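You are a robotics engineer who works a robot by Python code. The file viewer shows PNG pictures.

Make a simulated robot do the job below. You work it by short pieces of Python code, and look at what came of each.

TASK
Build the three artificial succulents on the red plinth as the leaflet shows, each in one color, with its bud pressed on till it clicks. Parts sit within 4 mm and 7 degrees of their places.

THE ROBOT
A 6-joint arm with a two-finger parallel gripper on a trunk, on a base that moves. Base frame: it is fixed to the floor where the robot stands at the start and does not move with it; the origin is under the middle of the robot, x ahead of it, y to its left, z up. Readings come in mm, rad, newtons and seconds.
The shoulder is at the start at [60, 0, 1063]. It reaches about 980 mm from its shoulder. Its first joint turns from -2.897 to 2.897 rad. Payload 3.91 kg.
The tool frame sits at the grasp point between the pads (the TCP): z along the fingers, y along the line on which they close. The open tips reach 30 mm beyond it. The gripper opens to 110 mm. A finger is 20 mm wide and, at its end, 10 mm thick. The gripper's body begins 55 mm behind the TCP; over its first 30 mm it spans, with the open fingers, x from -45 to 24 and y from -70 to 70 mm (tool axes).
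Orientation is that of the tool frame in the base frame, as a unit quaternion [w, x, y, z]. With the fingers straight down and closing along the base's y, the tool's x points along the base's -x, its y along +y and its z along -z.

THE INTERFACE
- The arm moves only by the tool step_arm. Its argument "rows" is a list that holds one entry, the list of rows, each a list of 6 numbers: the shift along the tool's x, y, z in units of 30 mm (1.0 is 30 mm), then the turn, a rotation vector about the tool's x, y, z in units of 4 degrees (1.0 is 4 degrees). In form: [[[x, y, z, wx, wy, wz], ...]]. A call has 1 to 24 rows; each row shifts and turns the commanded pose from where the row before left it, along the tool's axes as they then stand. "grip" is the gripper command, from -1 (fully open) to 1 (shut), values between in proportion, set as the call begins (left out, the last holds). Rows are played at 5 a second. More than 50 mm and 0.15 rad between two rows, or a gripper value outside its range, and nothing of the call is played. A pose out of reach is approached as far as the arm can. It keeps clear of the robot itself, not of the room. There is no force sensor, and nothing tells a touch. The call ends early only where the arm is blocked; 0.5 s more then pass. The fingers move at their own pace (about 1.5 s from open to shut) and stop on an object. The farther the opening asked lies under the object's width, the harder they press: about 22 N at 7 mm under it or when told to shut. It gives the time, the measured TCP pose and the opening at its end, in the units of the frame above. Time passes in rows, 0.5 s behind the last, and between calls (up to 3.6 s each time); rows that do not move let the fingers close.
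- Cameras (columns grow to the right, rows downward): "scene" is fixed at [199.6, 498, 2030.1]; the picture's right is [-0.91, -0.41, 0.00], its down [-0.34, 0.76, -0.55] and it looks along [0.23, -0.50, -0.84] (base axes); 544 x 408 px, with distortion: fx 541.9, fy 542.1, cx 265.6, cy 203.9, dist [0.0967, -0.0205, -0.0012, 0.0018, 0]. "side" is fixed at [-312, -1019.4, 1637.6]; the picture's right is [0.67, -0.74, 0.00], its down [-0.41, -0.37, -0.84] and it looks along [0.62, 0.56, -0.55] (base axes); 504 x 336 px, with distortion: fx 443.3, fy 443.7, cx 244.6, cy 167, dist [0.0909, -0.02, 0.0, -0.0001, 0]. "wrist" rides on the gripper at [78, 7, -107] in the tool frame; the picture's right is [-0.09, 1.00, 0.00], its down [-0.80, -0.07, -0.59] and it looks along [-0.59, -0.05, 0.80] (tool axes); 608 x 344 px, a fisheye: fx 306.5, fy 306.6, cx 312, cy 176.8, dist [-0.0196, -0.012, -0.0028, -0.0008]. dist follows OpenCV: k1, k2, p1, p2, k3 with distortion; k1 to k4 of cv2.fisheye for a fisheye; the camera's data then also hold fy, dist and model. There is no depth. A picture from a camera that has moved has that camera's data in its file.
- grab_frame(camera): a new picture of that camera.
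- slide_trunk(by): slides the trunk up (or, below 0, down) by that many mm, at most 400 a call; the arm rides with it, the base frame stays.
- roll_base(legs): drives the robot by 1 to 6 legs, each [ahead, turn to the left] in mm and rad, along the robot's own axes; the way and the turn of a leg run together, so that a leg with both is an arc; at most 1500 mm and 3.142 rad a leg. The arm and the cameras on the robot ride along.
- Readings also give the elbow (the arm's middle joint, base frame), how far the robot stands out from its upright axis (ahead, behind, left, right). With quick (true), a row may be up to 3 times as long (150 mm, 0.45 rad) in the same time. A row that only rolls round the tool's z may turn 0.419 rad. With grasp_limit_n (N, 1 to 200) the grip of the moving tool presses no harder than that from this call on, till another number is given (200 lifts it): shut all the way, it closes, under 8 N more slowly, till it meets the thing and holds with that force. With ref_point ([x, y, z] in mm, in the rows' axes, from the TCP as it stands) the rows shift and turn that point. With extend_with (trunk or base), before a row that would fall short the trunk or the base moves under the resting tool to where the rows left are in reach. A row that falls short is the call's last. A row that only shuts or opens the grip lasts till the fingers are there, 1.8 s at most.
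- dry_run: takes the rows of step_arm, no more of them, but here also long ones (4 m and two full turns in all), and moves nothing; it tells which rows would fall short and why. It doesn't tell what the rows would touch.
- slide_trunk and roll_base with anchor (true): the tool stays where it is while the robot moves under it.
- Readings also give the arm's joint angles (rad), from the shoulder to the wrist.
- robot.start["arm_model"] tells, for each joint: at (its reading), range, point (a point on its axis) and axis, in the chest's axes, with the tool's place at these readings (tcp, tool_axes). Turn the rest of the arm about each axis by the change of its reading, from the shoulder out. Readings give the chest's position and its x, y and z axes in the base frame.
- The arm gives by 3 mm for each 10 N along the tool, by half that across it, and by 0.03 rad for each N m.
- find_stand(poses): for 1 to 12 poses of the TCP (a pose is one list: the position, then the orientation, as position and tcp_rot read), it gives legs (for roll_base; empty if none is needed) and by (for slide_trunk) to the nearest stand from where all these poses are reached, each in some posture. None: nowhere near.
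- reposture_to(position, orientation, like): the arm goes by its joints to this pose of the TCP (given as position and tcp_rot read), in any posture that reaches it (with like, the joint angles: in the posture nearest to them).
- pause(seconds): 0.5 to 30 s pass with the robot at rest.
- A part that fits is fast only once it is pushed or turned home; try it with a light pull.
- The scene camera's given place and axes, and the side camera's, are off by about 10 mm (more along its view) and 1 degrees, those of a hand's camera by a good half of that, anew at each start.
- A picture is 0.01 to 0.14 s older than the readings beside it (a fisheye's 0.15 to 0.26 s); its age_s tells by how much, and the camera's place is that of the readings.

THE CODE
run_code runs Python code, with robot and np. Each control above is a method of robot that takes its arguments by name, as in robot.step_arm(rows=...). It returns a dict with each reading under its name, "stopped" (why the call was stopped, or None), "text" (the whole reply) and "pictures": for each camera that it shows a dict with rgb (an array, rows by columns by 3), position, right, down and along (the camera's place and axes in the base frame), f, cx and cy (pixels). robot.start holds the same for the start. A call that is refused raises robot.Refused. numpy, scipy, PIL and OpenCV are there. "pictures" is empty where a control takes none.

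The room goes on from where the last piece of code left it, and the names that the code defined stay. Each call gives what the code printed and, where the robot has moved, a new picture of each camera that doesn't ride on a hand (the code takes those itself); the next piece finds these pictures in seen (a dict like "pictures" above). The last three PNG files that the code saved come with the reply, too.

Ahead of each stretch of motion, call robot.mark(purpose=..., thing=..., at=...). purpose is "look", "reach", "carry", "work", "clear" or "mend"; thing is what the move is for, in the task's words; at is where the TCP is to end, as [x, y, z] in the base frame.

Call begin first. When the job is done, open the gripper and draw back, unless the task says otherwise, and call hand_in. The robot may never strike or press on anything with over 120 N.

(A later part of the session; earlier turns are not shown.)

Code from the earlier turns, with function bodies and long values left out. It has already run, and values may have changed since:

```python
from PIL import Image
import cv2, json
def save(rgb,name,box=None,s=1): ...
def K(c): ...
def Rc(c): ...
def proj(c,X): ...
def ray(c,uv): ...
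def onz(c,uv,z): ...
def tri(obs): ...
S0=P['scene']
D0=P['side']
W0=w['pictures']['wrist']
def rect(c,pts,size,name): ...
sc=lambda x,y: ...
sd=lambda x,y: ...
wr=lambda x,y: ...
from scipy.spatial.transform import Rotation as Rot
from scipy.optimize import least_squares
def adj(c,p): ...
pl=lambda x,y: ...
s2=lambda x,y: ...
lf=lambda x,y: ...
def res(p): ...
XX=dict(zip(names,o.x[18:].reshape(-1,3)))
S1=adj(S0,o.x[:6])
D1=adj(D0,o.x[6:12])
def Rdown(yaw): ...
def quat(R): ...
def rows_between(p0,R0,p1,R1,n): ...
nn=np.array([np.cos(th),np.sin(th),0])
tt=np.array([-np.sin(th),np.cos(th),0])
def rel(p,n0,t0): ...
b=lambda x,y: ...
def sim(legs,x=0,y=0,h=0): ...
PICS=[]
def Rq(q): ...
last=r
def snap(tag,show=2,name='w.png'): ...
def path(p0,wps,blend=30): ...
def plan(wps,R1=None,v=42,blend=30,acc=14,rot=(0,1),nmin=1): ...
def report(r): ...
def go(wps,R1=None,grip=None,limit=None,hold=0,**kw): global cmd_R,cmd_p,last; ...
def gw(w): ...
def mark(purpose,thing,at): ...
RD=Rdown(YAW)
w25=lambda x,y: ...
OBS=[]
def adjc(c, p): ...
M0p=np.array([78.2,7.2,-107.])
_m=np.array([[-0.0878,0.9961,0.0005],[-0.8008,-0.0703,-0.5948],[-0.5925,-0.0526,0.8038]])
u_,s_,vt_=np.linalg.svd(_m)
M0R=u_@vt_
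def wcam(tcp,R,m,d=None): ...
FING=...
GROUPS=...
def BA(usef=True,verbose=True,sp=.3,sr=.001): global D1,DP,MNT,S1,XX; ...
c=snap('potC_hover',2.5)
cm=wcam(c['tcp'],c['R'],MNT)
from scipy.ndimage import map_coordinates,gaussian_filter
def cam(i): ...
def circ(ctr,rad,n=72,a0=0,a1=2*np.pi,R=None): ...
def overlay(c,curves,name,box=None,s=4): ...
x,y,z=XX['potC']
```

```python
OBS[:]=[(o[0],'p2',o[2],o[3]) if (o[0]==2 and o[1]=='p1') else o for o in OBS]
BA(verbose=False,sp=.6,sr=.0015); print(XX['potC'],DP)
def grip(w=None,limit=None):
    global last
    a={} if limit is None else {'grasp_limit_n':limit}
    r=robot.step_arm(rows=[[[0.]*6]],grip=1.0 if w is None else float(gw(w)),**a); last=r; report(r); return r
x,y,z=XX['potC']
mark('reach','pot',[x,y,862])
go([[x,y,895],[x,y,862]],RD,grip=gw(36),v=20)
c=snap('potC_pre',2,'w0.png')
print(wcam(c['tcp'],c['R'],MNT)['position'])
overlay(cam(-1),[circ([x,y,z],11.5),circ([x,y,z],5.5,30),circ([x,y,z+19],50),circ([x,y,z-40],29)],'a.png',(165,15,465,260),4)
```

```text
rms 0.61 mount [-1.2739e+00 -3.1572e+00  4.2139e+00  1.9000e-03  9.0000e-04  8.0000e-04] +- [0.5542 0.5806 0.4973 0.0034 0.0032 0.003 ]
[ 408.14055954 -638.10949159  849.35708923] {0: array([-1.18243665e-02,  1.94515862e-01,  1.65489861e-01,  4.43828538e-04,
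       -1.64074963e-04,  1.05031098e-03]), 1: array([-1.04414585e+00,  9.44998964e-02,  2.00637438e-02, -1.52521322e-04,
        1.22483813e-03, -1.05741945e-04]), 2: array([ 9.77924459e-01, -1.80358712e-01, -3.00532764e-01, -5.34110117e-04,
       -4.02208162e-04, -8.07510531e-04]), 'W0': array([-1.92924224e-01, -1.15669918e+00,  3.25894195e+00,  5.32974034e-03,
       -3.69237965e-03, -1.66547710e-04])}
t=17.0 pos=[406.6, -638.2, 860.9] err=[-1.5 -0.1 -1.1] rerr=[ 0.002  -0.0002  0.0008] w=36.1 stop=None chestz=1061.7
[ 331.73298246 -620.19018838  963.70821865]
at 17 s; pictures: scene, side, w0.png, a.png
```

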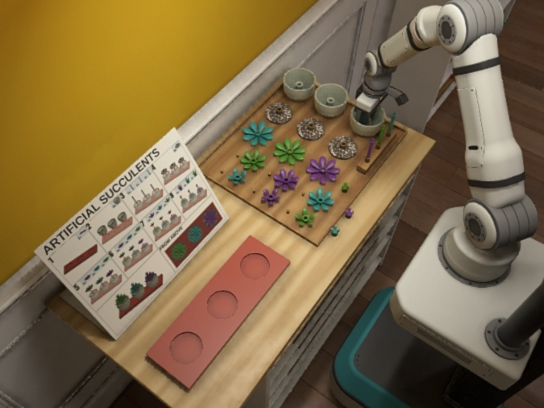

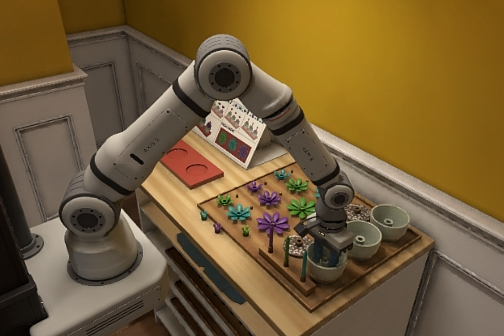

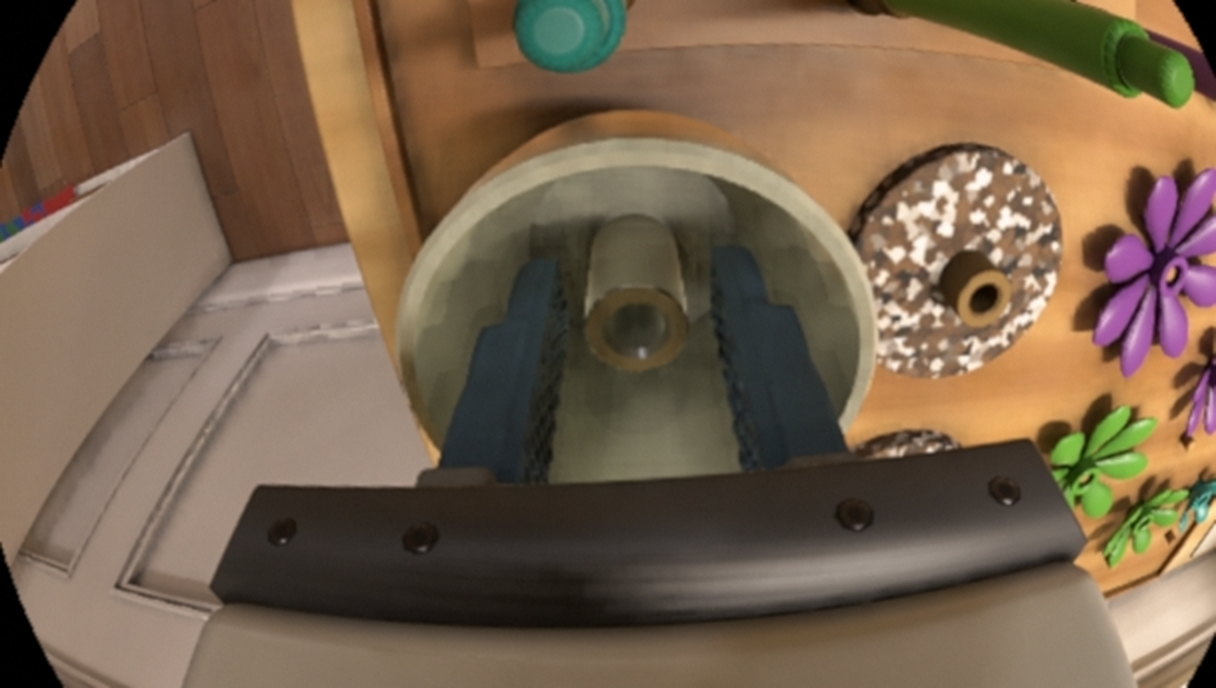

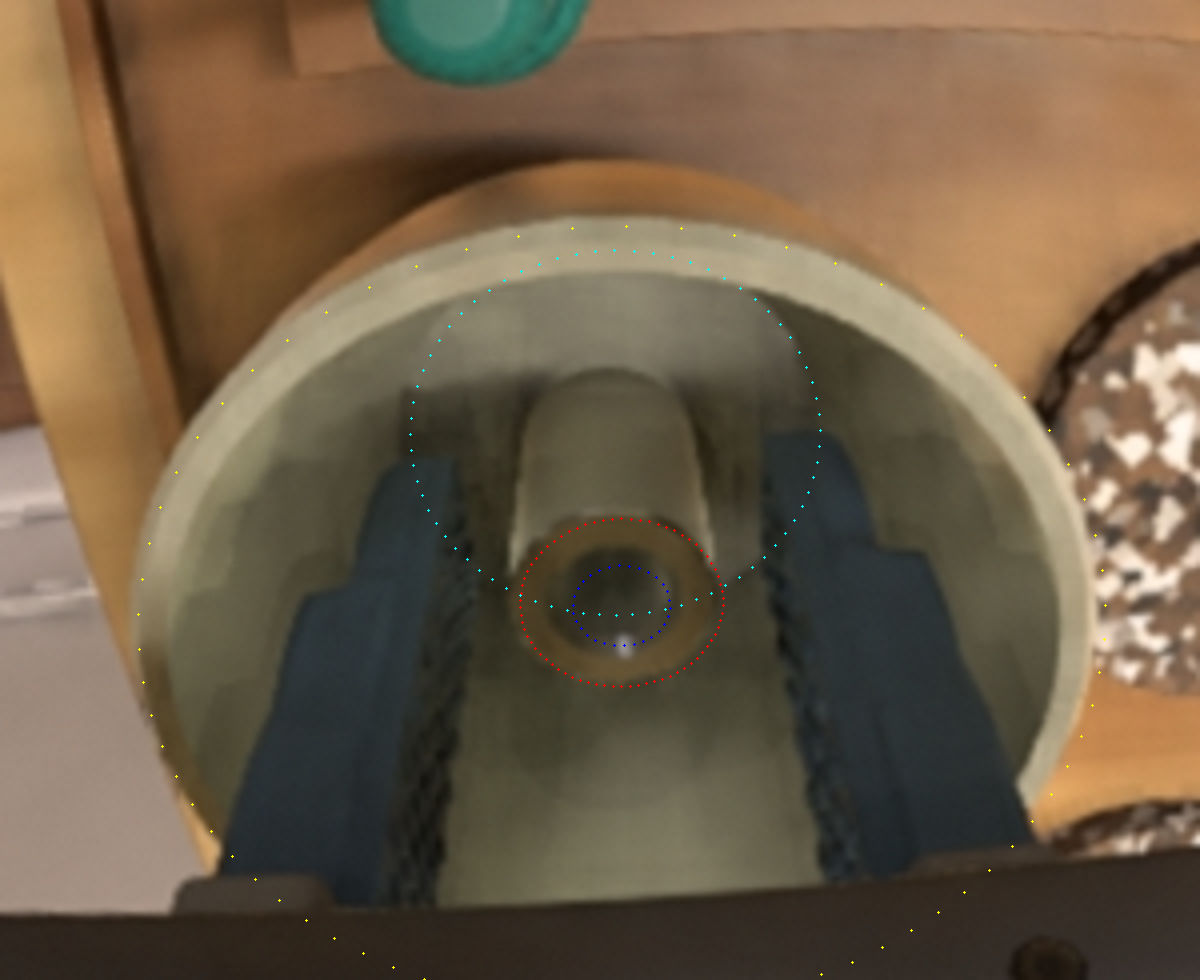

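```python
grip()
snap('potC_grip',2,'w0.png')
mark('carry','pot',[543,180,872])
go([[408,-638,990],[490,-110,990]],RD,blend=70)
snap('potC_mid',2.5,'w1.png')
```

```text
t=17.8 pos=[407.6, -637.4, 862.1] err=[-0.5  0.7  0.1] rerr=[-0.0002 -0.002   0.0008] w=23.4 stop=None chestz=1061.7
t=21.8 pos=[490.9, -111.2, 987.9] err=[ 0.9 -1.2 -2.1] rerr=[-0.0002 -0.002   0.0008] w=23.4 stop=None chestz=1061.7
at 22 s; pictures: scene, side, w0.png, w1.png
```

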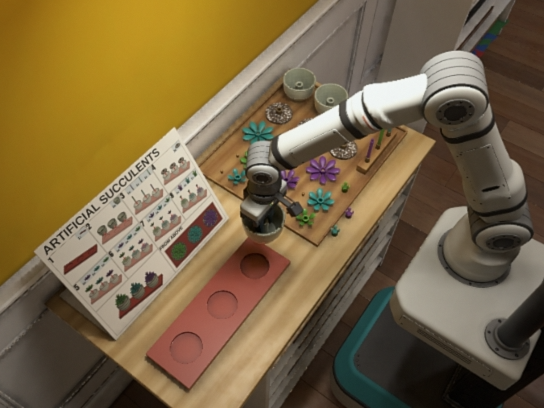

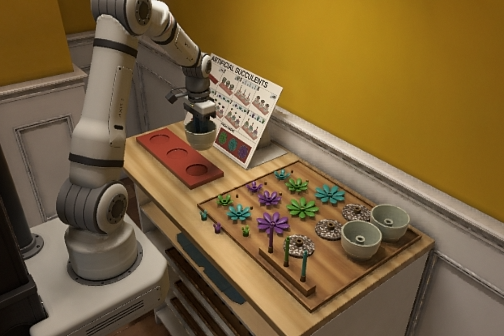

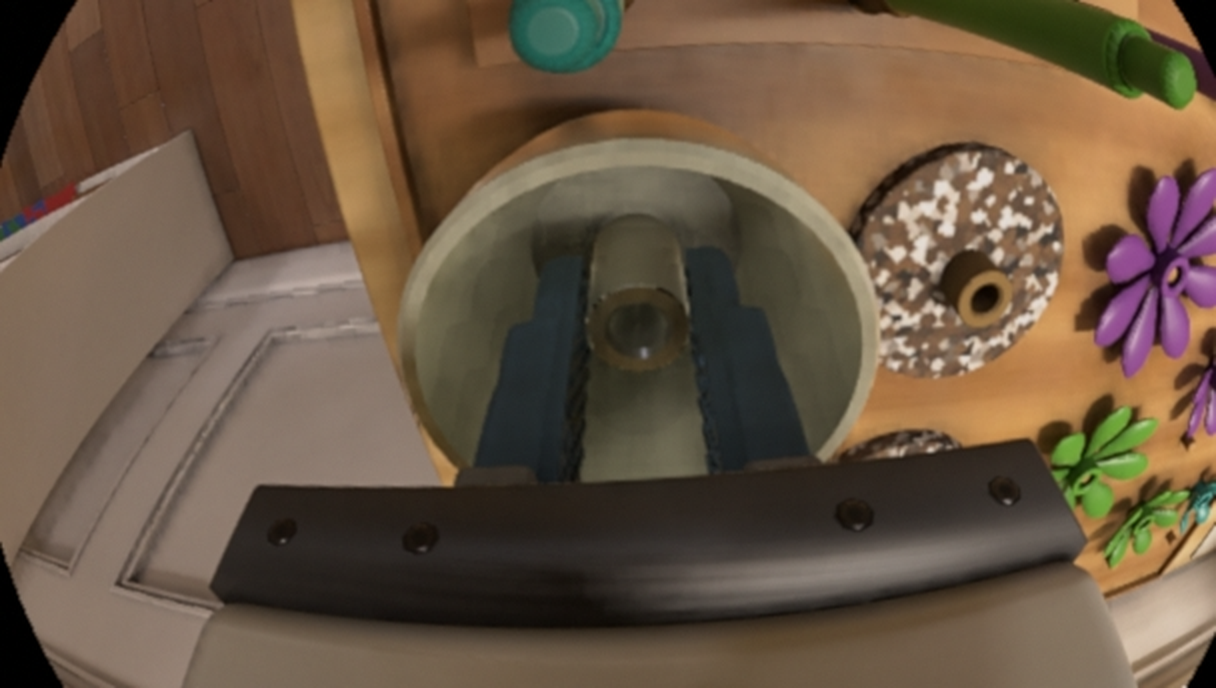

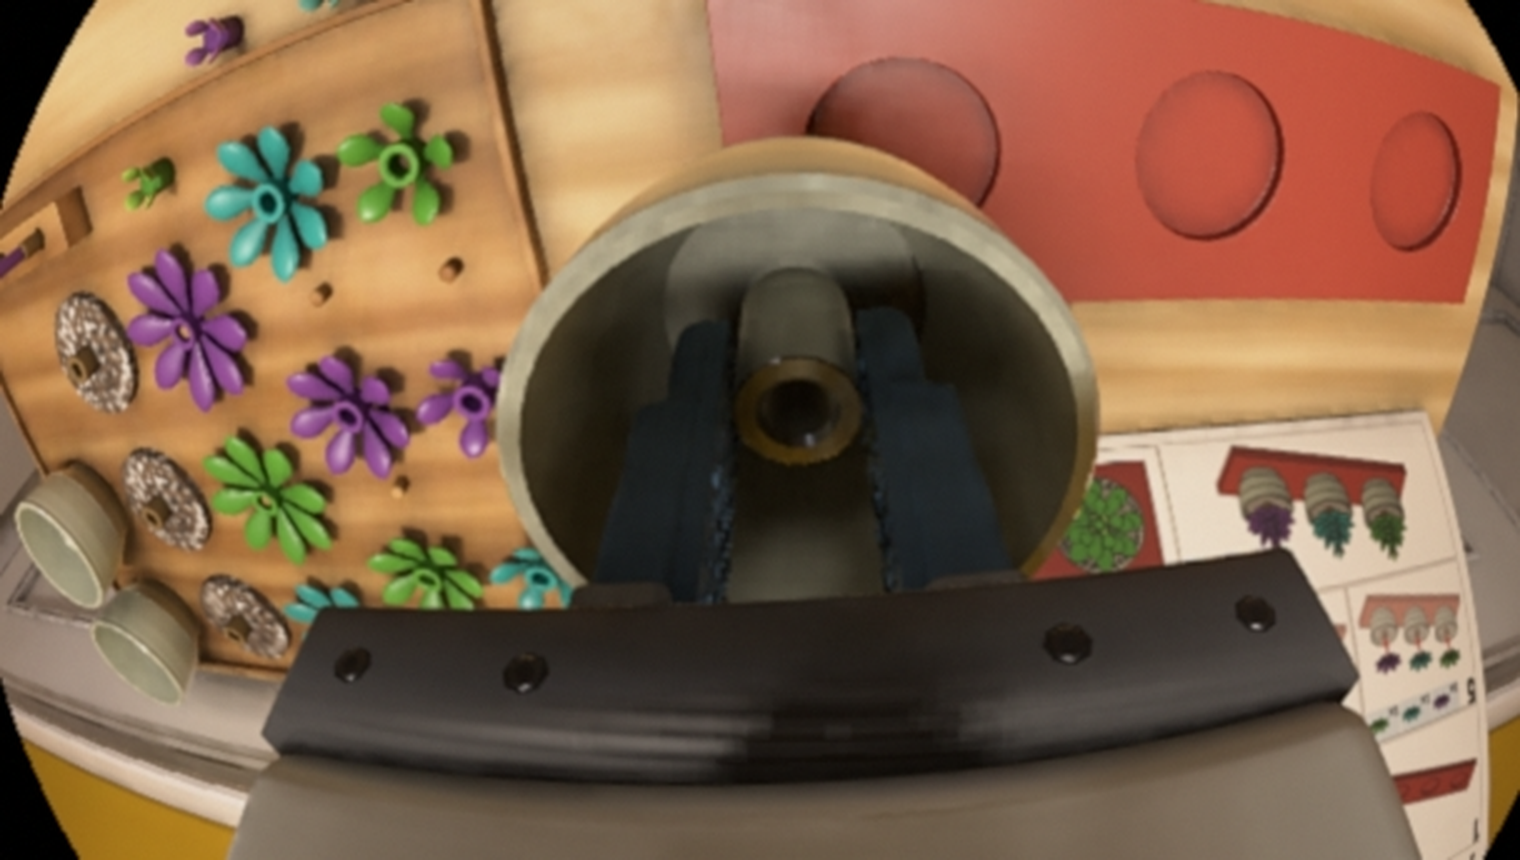

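```python
for k,u in dict(Sg=(399,165),Mt=(267,203),Lp=(184,332),dC=(78,368),dB=(153,518),dA=(237,633),Lg=(265,501),Mp=(347,416),Sp=(473,402),Mg=(428,582),St=(541,579),p6=(449,270),p5=(318,296),p3=(398,489),plC=(1499,86)).items(): OBS.append((5,k,w25(*u),.6))
for k,u in dict(potC=(636,328),dC=(983,296),Lp=(1174,275),Lg=(1087,480),Mg=(1143,526)).items(): OBS.append((3,k,wr(*u),.6))
OBS.append(('S','plD',pl(98,806),.5));OBS.append((5,'plD',w25(1465,303),.6));GROUPS[3].append('plD')
# pose of each picture: blend of command and reading
def setpose(c,wc=.7):
    if 'tcp_read' not in c: c['tcp_read']=c['tcp'].copy(); c['R_read']=c['R'].copy()
    c['tcp']=wc*c['cmd_p']+(1-wc)*c['tcp_read']
    c['R']=Rot.from_rotvec((1-wc)*Rot.from_matrix(c['R_read']@c['cmd_R'].T).as_rotvec()).as_matrix()@c['cmd_R']
for c in PICS: setpose(c)
BA(sp=.6,sr=.0015)
def topview(c,ctr,half,s=6,z=None):
    ctr=np.array(ctr,float); n=int(2*half*s); g=(np.arange(n)+.5)/s-half
    A,B=np.meshgrid(g,g,indexing='ij') # rows: -n direction (up = away from robot), cols: -t
    X=ctr-A.reshape(-1,1)*nn-B.reshape(-1,1)*tt
    u=proj(c,X).astype(np.float32)
    return cv2.remap(c['rgb'].astype(np.uint8),u[:,0].reshape(n,n),u[:,1].reshape(n,n),cv2.INTER_CUBIC)
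def draw(im,r,s,off=(0,0),col=(0,255,255)):
    n=im.shape[0]
    for a in np.linspace(0,2*np.pi,48,endpoint=False): cv2.circle(im,(int(round(n/2-.5+(r*np.cos(a)-off[1])*s)),int(round(n/2-.5+(r*np.sin(a)-off[0])*s))),1,col,-1)
    return im
zp=XX['plA'][2]
SE=[onz(S1,u,zp)[0] for u in(pl(338,766),pl(555,507),pl(750,276))]; print(np.round(SE,1))
S1['rgb']=S0['rgb'];D1['rgb']=seen['side']['rgb']
Image.fromarray(np.vstack([np.hstack([draw(topview(c,s,48,5),37.3,5) for s in SE]) for c in (cam(5),S1,D1)])).save('a.png')
```

```text
rms 0.65 mount [-1.1872e+00 -3.2456e+00  4.3034e+00  2.7000e-03  1.0000e-04 -1.9000e-03] +- [0.4319 0.4056 0.4531 0.0021 0.0023 0.0017]
0 [-1.46e-01  3.10e-02  5.35e-02  1.00e-04  2.00e-04  1.10e-03]
1 [-1.8202e+00  1.6350e-01  5.6400e-01  7.0000e-04  4.0000e-04  1.0000e-04]
2 [ 8.646e-01  3.421e-01 -1.587e-01  2.000e-04 -5.000e-04 -6.000e-04]
3 [ 1.240e-01  2.470e-02 -2.266e-01 -2.000e-04  1.000e-04 -2.000e-04]
5 [ 1.749e-01 -5.887e-01 -2.740e-01 -1.700e-03  0.000e+00  2.000e-04]
W0 [-1.4158e+00 -1.2249e+00  3.6507e+00  7.3000e-03 -2.1000e-03 -1.0000e-04]
Bg [ 381.1 -400.   816.4] [1.  1.  1.5] | Bp [ 341.3 -328.   810.8] [1.2 1.3 1.7] | Lg [ 573.2 -452.3  814.6] [1.  0.9 1. ]
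Lp [ 459.8 -431.8  814.4] [0.8 0.9 1. ] | Lt [ 687.1 -473.6  814.5] [1.6 1.2 1. ] | Mg [ 653.8 -373.4  815.8] [1.2 1.1 1. ]
Mp [ 538.8 -352.7  815.6] [0.9 1.1 1. ] | Mt [ 425.9 -331.7  815.8] [0.9 1.  1. ] | Sg [ 439.  -259.   815.7] [0.9 1.  1.1]
Sp [ 552.3 -279.6  815.5] [1.  1.2 1.1] | St [ 666.2 -300.9  815.7] [1.2 1.2 1.1] | dA [ 667.2 -578.9  824.2] [1.5 1.1 1.2]
dB [ 555.1 -563.   824.3] [1.2 1.  1.1] | dC [ 440.5 -538.5  824.2] [0.8 0.7 1.1] | lfBR [ 628.3 -175.6  803.5] [1.7 1.7 2.2]
lfTL [ 850.8  209.3 1063.2] [2.6 2.5 2.2] | lfTR [ 774.4 -204.  1063. ] [1.9 2.  2.2] | p1 [ 704.7 -375.8  807.9] [1.7 1.7 1.1]
p2 [ 717.7 -303.8  807.9] [1.6 1.5 1.1] | p3 [ 591.7 -355.3  808.1] [1.1 1.1 1.1] | p4 [ 604.4 -282.4  807.9] [1.2 1.4 1.1]
p5 [ 478.1 -334.7  808. ] [0.9 1.  1. ] | p6 [ 491.3 -262.5  808. ] [0.9 1.  1.1] | plA [ 548.  -146.1  817.1] [1.6 1.8 1.7]
plB [ 422.8 -122.6  817.2] [1.7 1.9 1.7] | plC [491.7 260.4 817.1] [1.4 2.2 1.7] | plD [617.9 238.4 817.3] [1.7 2.3 1.7]
potA [ 648.  -682.4  848. ] [1.9 1.5 1.4] | potB [ 535. -662.  848.] [1.4 0.9 1.4] | potC [ 408.9 -638.9  848. ] [0.9 0.6 1.4]
sbg [ 346.2 -568.1  826.6] [1.3 1.1 1.8] | sbp [ 357.1 -508.   826.7] [1.3 1.1 1.8] | sbt [ 334.7 -627.1  826.7] [1.5 1.3 1.9]
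stg [ 346.9 -567.   918. ] [0.9 0.7 1.1] | stp [ 357.7 -508.3  918.2] [0.7 0.8 1. ] | stt [ 336.7 -625.5  918.1] [0.9 0.7 1.1]
tray1 [ 381.  -201.1  803.7] [1.3 1.7 1.9] | tray2 [ 290.2 -684.3  802.9] [1.5 1.1 2.2] | 
outlier W0 potC [-1.7  0.7]
outlier D stp [ 0.3 -1.7]
outlier W0 plC [1.6 1.7]
outlier 0 tray2 [-0.1  2.3]
fing [[-0.2, -1.2], [0.4, 0.4], [0.0, -0.3], [-0.2, 1.7]]
[[544.  185.7 817.1]
 [520.1  57.  817.1]
 [496.1 -70.3 817.1]]
at 22 s; pictures: a.png
```

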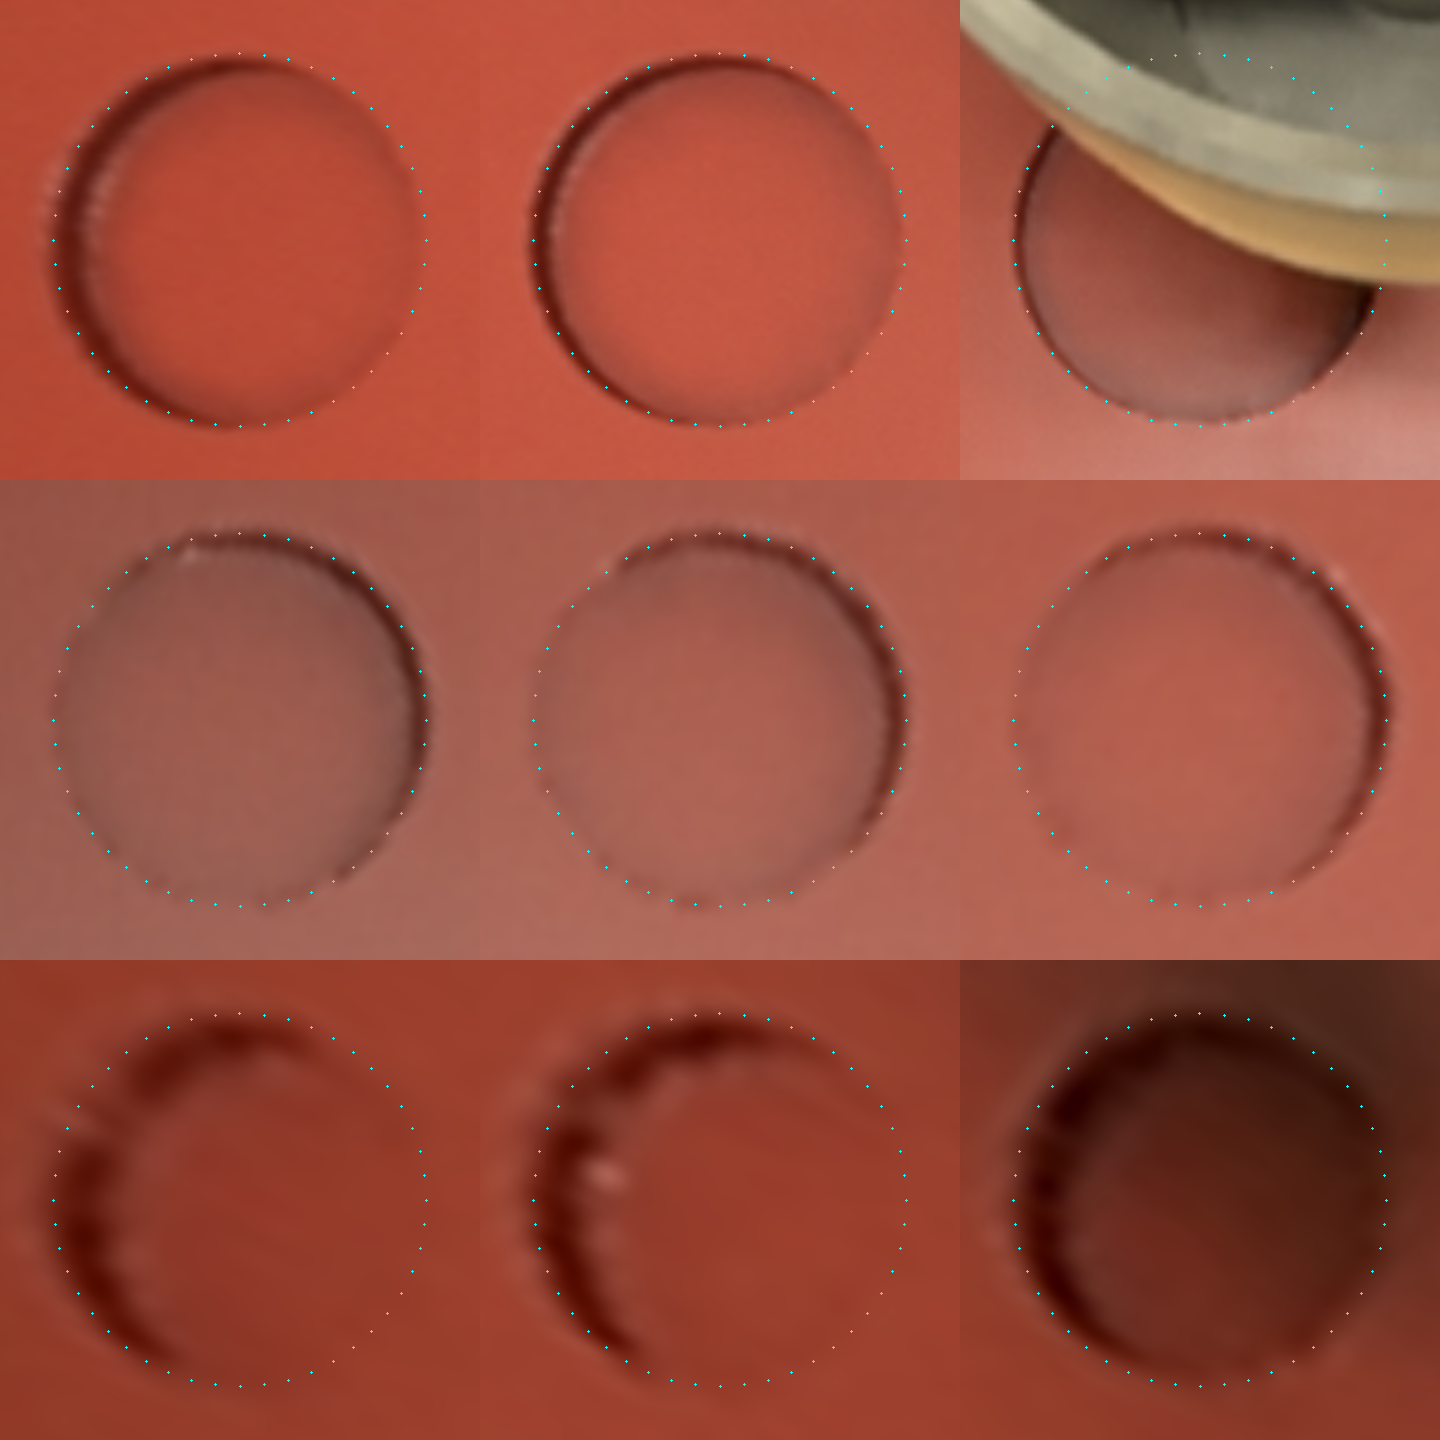

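```python
g=robot.grab_frame(camera='wrist'); print(g.keys(), g['pictures']['wrist']['position'], PICS[5]['position'])
a=cv2.cvtColor(g['pictures']['wrist']['rgb'].astype(np.uint8),cv2.COLOR_RGB2GRAY).astype(np.float32);b_=cv2.cvtColor(PICS[5]['rgb'].astype(np.uint8),cv2.COLOR_RGB2GRAY).astype(np.float32)
print(cv2.phaseCorrelate(a[30:200,50:190],b_[30:200,50:190]),np.abs(a-b_).mean())
def tcam(i):
    k=wcam(np.zeros(3),np.eye(3),MNT);k['rgb']=PICS[i]['rgb'];return k
def edges(c,X,ctr,w=2.0,sign=0,chan=None,step=.1,sig=.7):
    # strongest edge along the radial direction through each of the 3D points X; returns pixels and strengths
    im=c['rgb'].astype(float); im=im.mean(2) if chan is None else chan(im)
    im=gaussian_filter(im,sig); d=X-ctr; d/=np.linalg.norm(d,axis=1)[:,None]
    s=np.arange(-w,w+1e-6,step); out=[];st=[]
    for x,v in zip(X,d):
        u=proj(c,x+s[:,None]*v); f=map_coordinates(im,[u[:,1],u[:,0]],order=3,mode='nearest'); gq=np.gradient(f)/np.linalg.norm(u[1]-u[0])
        gq=np.abs(gq) if sign==0 else gq*sign
        j=np.argmax(gq); out.append(u[j]); st.append(gq[j] if 0<j<len(s)-1 else 0)
    return np.array(out),np.array(st)
for i in (4,5):
    overlay(tcam(i),[circ([0,0,14],12),circ([0,0,14],7,30),circ([0,0,-4],50),circ([0,0,-4],46.5),circ([0,0,54],29),circ([0,0,54],12,30)],'ab'[i-4]+'.png',(185,45,455,250),5)
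```

```text
dict_keys(['stopped', 'text', 'taken', 'pictures']) [ 415.7  -88.6 1094.1] [ 415.7  -88.6 1094.1]
((-0.002294966005578658, 0.007576883070498752), 0.9987602834348326) 2.227729
at 22 s; pictures: a.png, b.png
```

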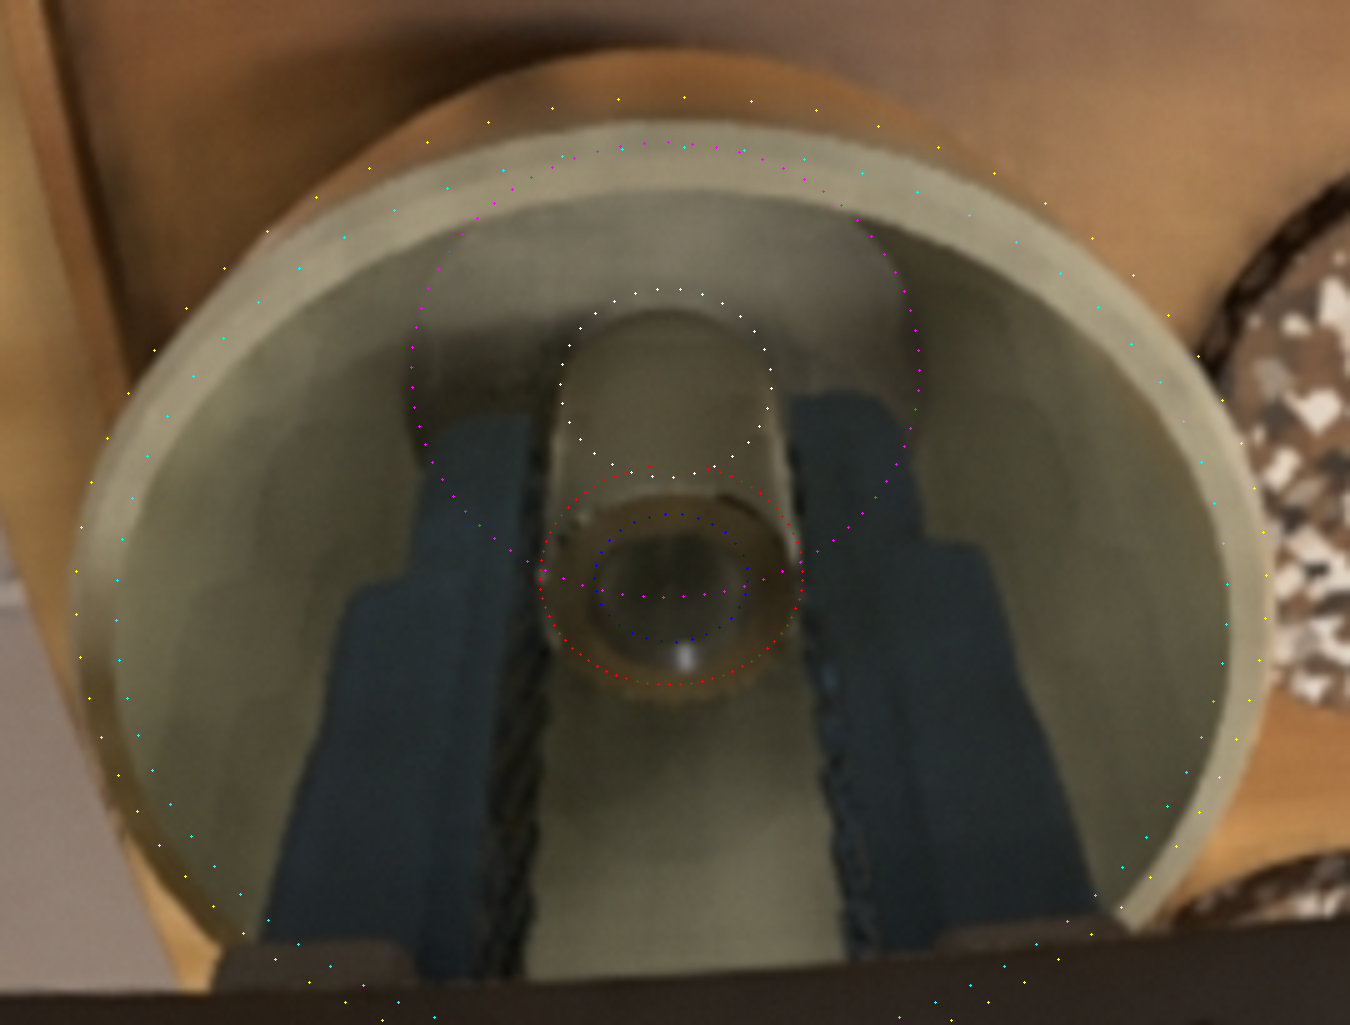

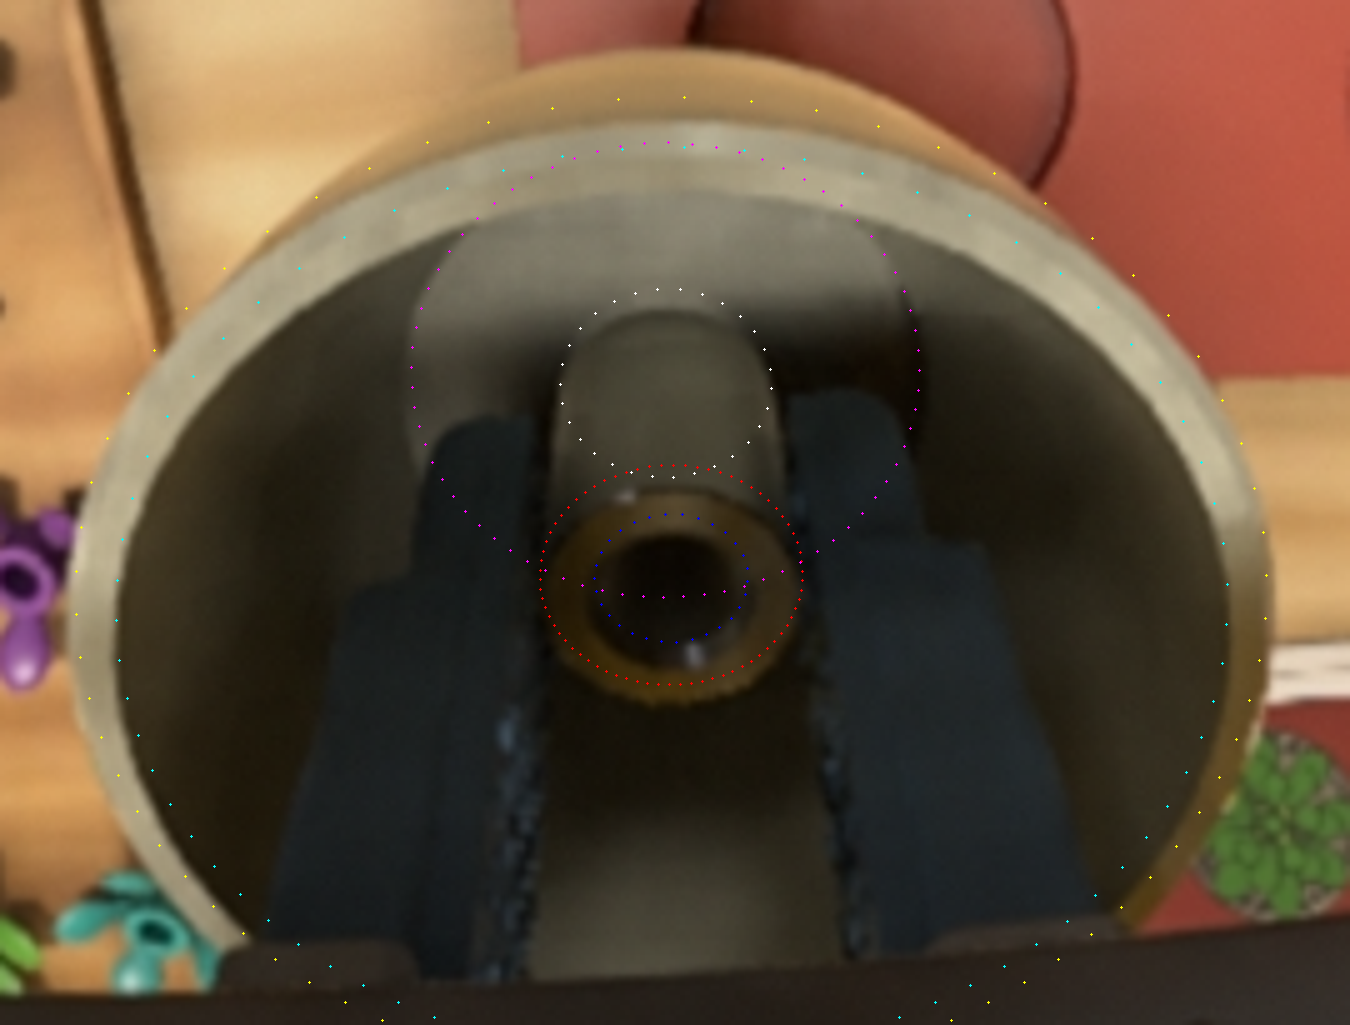

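```python
def gripmask(i):
    # pixels hidden by the gripper's body and fingers in picture i
    w_=PICS[i]['width']/2; k=wcam(np.zeros(3),np.eye(3),MNT); m=np.zeros((344,608),np.uint8)
    for s in(-1,1):
        for (z0,z1,t_) in((30.5,5,11),(7,-60,18)):
            P_=np.array([[x,s*(w_-.5+t),z] for x in(-11,11) for t in(0,t_/2,t_) for z in np.linspace(z0,z1,6)])
            cv2.fillConvexPoly(m,cv2.convexHull(np.round(proj(k,P_)).astype(np.int32)),1)
    cv2.fillPoly(m,[np.array([[100,300],[124,238],[300,238],[520,216],[545,270],[590,344],[85,344]])],1)
    return cv2.dilate(m,np.ones((3,3),np.uint8))
def cfit(views,ctr,rad,sign=0,free='xyzr',w=2.0,chan=None,thr=2.5,arc=None,it=3,n=72,R=None,show=False):
    p=np.r_[np.array(ctr,float),rad]; fi=[i for i,k in enumerate('xyzr') if k in free]
    for _ in range(it):
        E=[]
        for c,m in views:
            X=circ(p[:3],p[3],n,*(arc or(0,2*np.pi)),R=R); u,st=edges(c,X,p[:3],w,sign,chan)
            ok=(st>thr)&(u[:,0]>2)&(u[:,0]<c['rgb'].shape[1]-3)&(u[:,1]>2)&(u[:,1]<c['rgb'].shape[0]-3)
            if m is not None: ok&=m[np.clip(u[:,1].round().astype(int),0,343),np.clip(u[:,0].round().astype(int),0,607)]==0
            if ok.sum(): E.append((c,u[ok]))
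        def res(q):
            pp=p.copy();pp[fi]=q
            return np.concatenate([np.linalg.norm(onz(c,u,pp[2])[:,:2]-pp[:2],axis=1)-pp[3] for c,u in E])
        o=least_squares(res,p[fi],loss='cauchy',f_scale=.25); p[fi]=o.x; w=max(w*.7,1.0)
    if show: print('n',[len(u) for c,u in E],'med',np.median(np.abs(o.fun)).round(2))
    return p
V=[(cam(i),gripmask(i)) for i in(1,2,3)]
x,y,z=XX['potC']
pi_=cfit(V,[x,y,867],46.3,+1,show=True); print('inner',pi_.round(2))
po_=cfit(V,[x,y,867],50,0,show=True,w=1.5); print('outer',po_.round(2))
for v in V: print(cfit([v],pi_[:3],pi_[3],+1,'xyz').round(2))
for i in(3,4,5): print(i,cfit([(tcam(i),gripmask(i))],[-2,0,-5],pi_[3],+1,'xyz',show=True).round(2))
pb=cfit(V,[x,y,848],12,0,show=True,w=1.5,thr=1.5); print('boss',pb.round(2))
print(cfit([(tcam(5),None)],[-2,0,14],7.3,+1,'xyr',show=True).round(2),cfit([(tcam(5),None)],[-2,0,14],12,-1,'xyr',show=True).round(2))
```

```text
n [53, 50, 34] med 0.25
inner [ 409.59 -639.28  868.13   46.42]
n [51, 53, 38] med 0.21
outer [ 409.92 -639.14  866.72   50.96]
[ 411.27 -639.31  865.59   46.42]
[ 409.42 -639.54  867.88   46.42]
[ 409.84 -639.01  867.65   46.42]
n [34] med 0.02
3 [-2.2  -0.51 -6.2  46.42]
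n [36] med 0.01
4 [-2.15 -0.1  -6.59 46.42]
n [44] med 0.02
5 [-2.25 -0.1  -6.56 46.42]
n [54, 56, 69] med 0.29
boss [ 410.15 -639.23  847.03   12.12]
n [58] med 0.1
n [65] med 0.1
[-2.67 -0.2  14.    7.68] [-2.76 -0.16 14.   11.66]
at 22 s; pictures: none, as the robot has not moved
```

```python
SEAT={'g':np.array([544.,185.5,817]),'t':np.array([520.1,57.5,817]),'p':np.array([496.1,-70.2,817])}
T=SEAT['g']-1.5*nn
go([[T[0],T[1],985],[T[0],T[1],940]],RD,blend=45)
c=snap('potC_over',2.5,'w1.png'); setpose(c)
k=cam(-1)
Image.fromarray(np.hstack([draw(topview(k,SEAT[s],48,5),37.0,5) for s in 'gtp'])).save('a.png')
```

```text
t=24.4 pos=[543.4, 185.7, 937.4] err=[ 0.9 -0.1 -2.6] rerr=[-0.0002 -0.002   0.0008] w=23.4 stop=None chestz=1061.7
at 24 s; pictures: scene, side, w1.png, a.png
```

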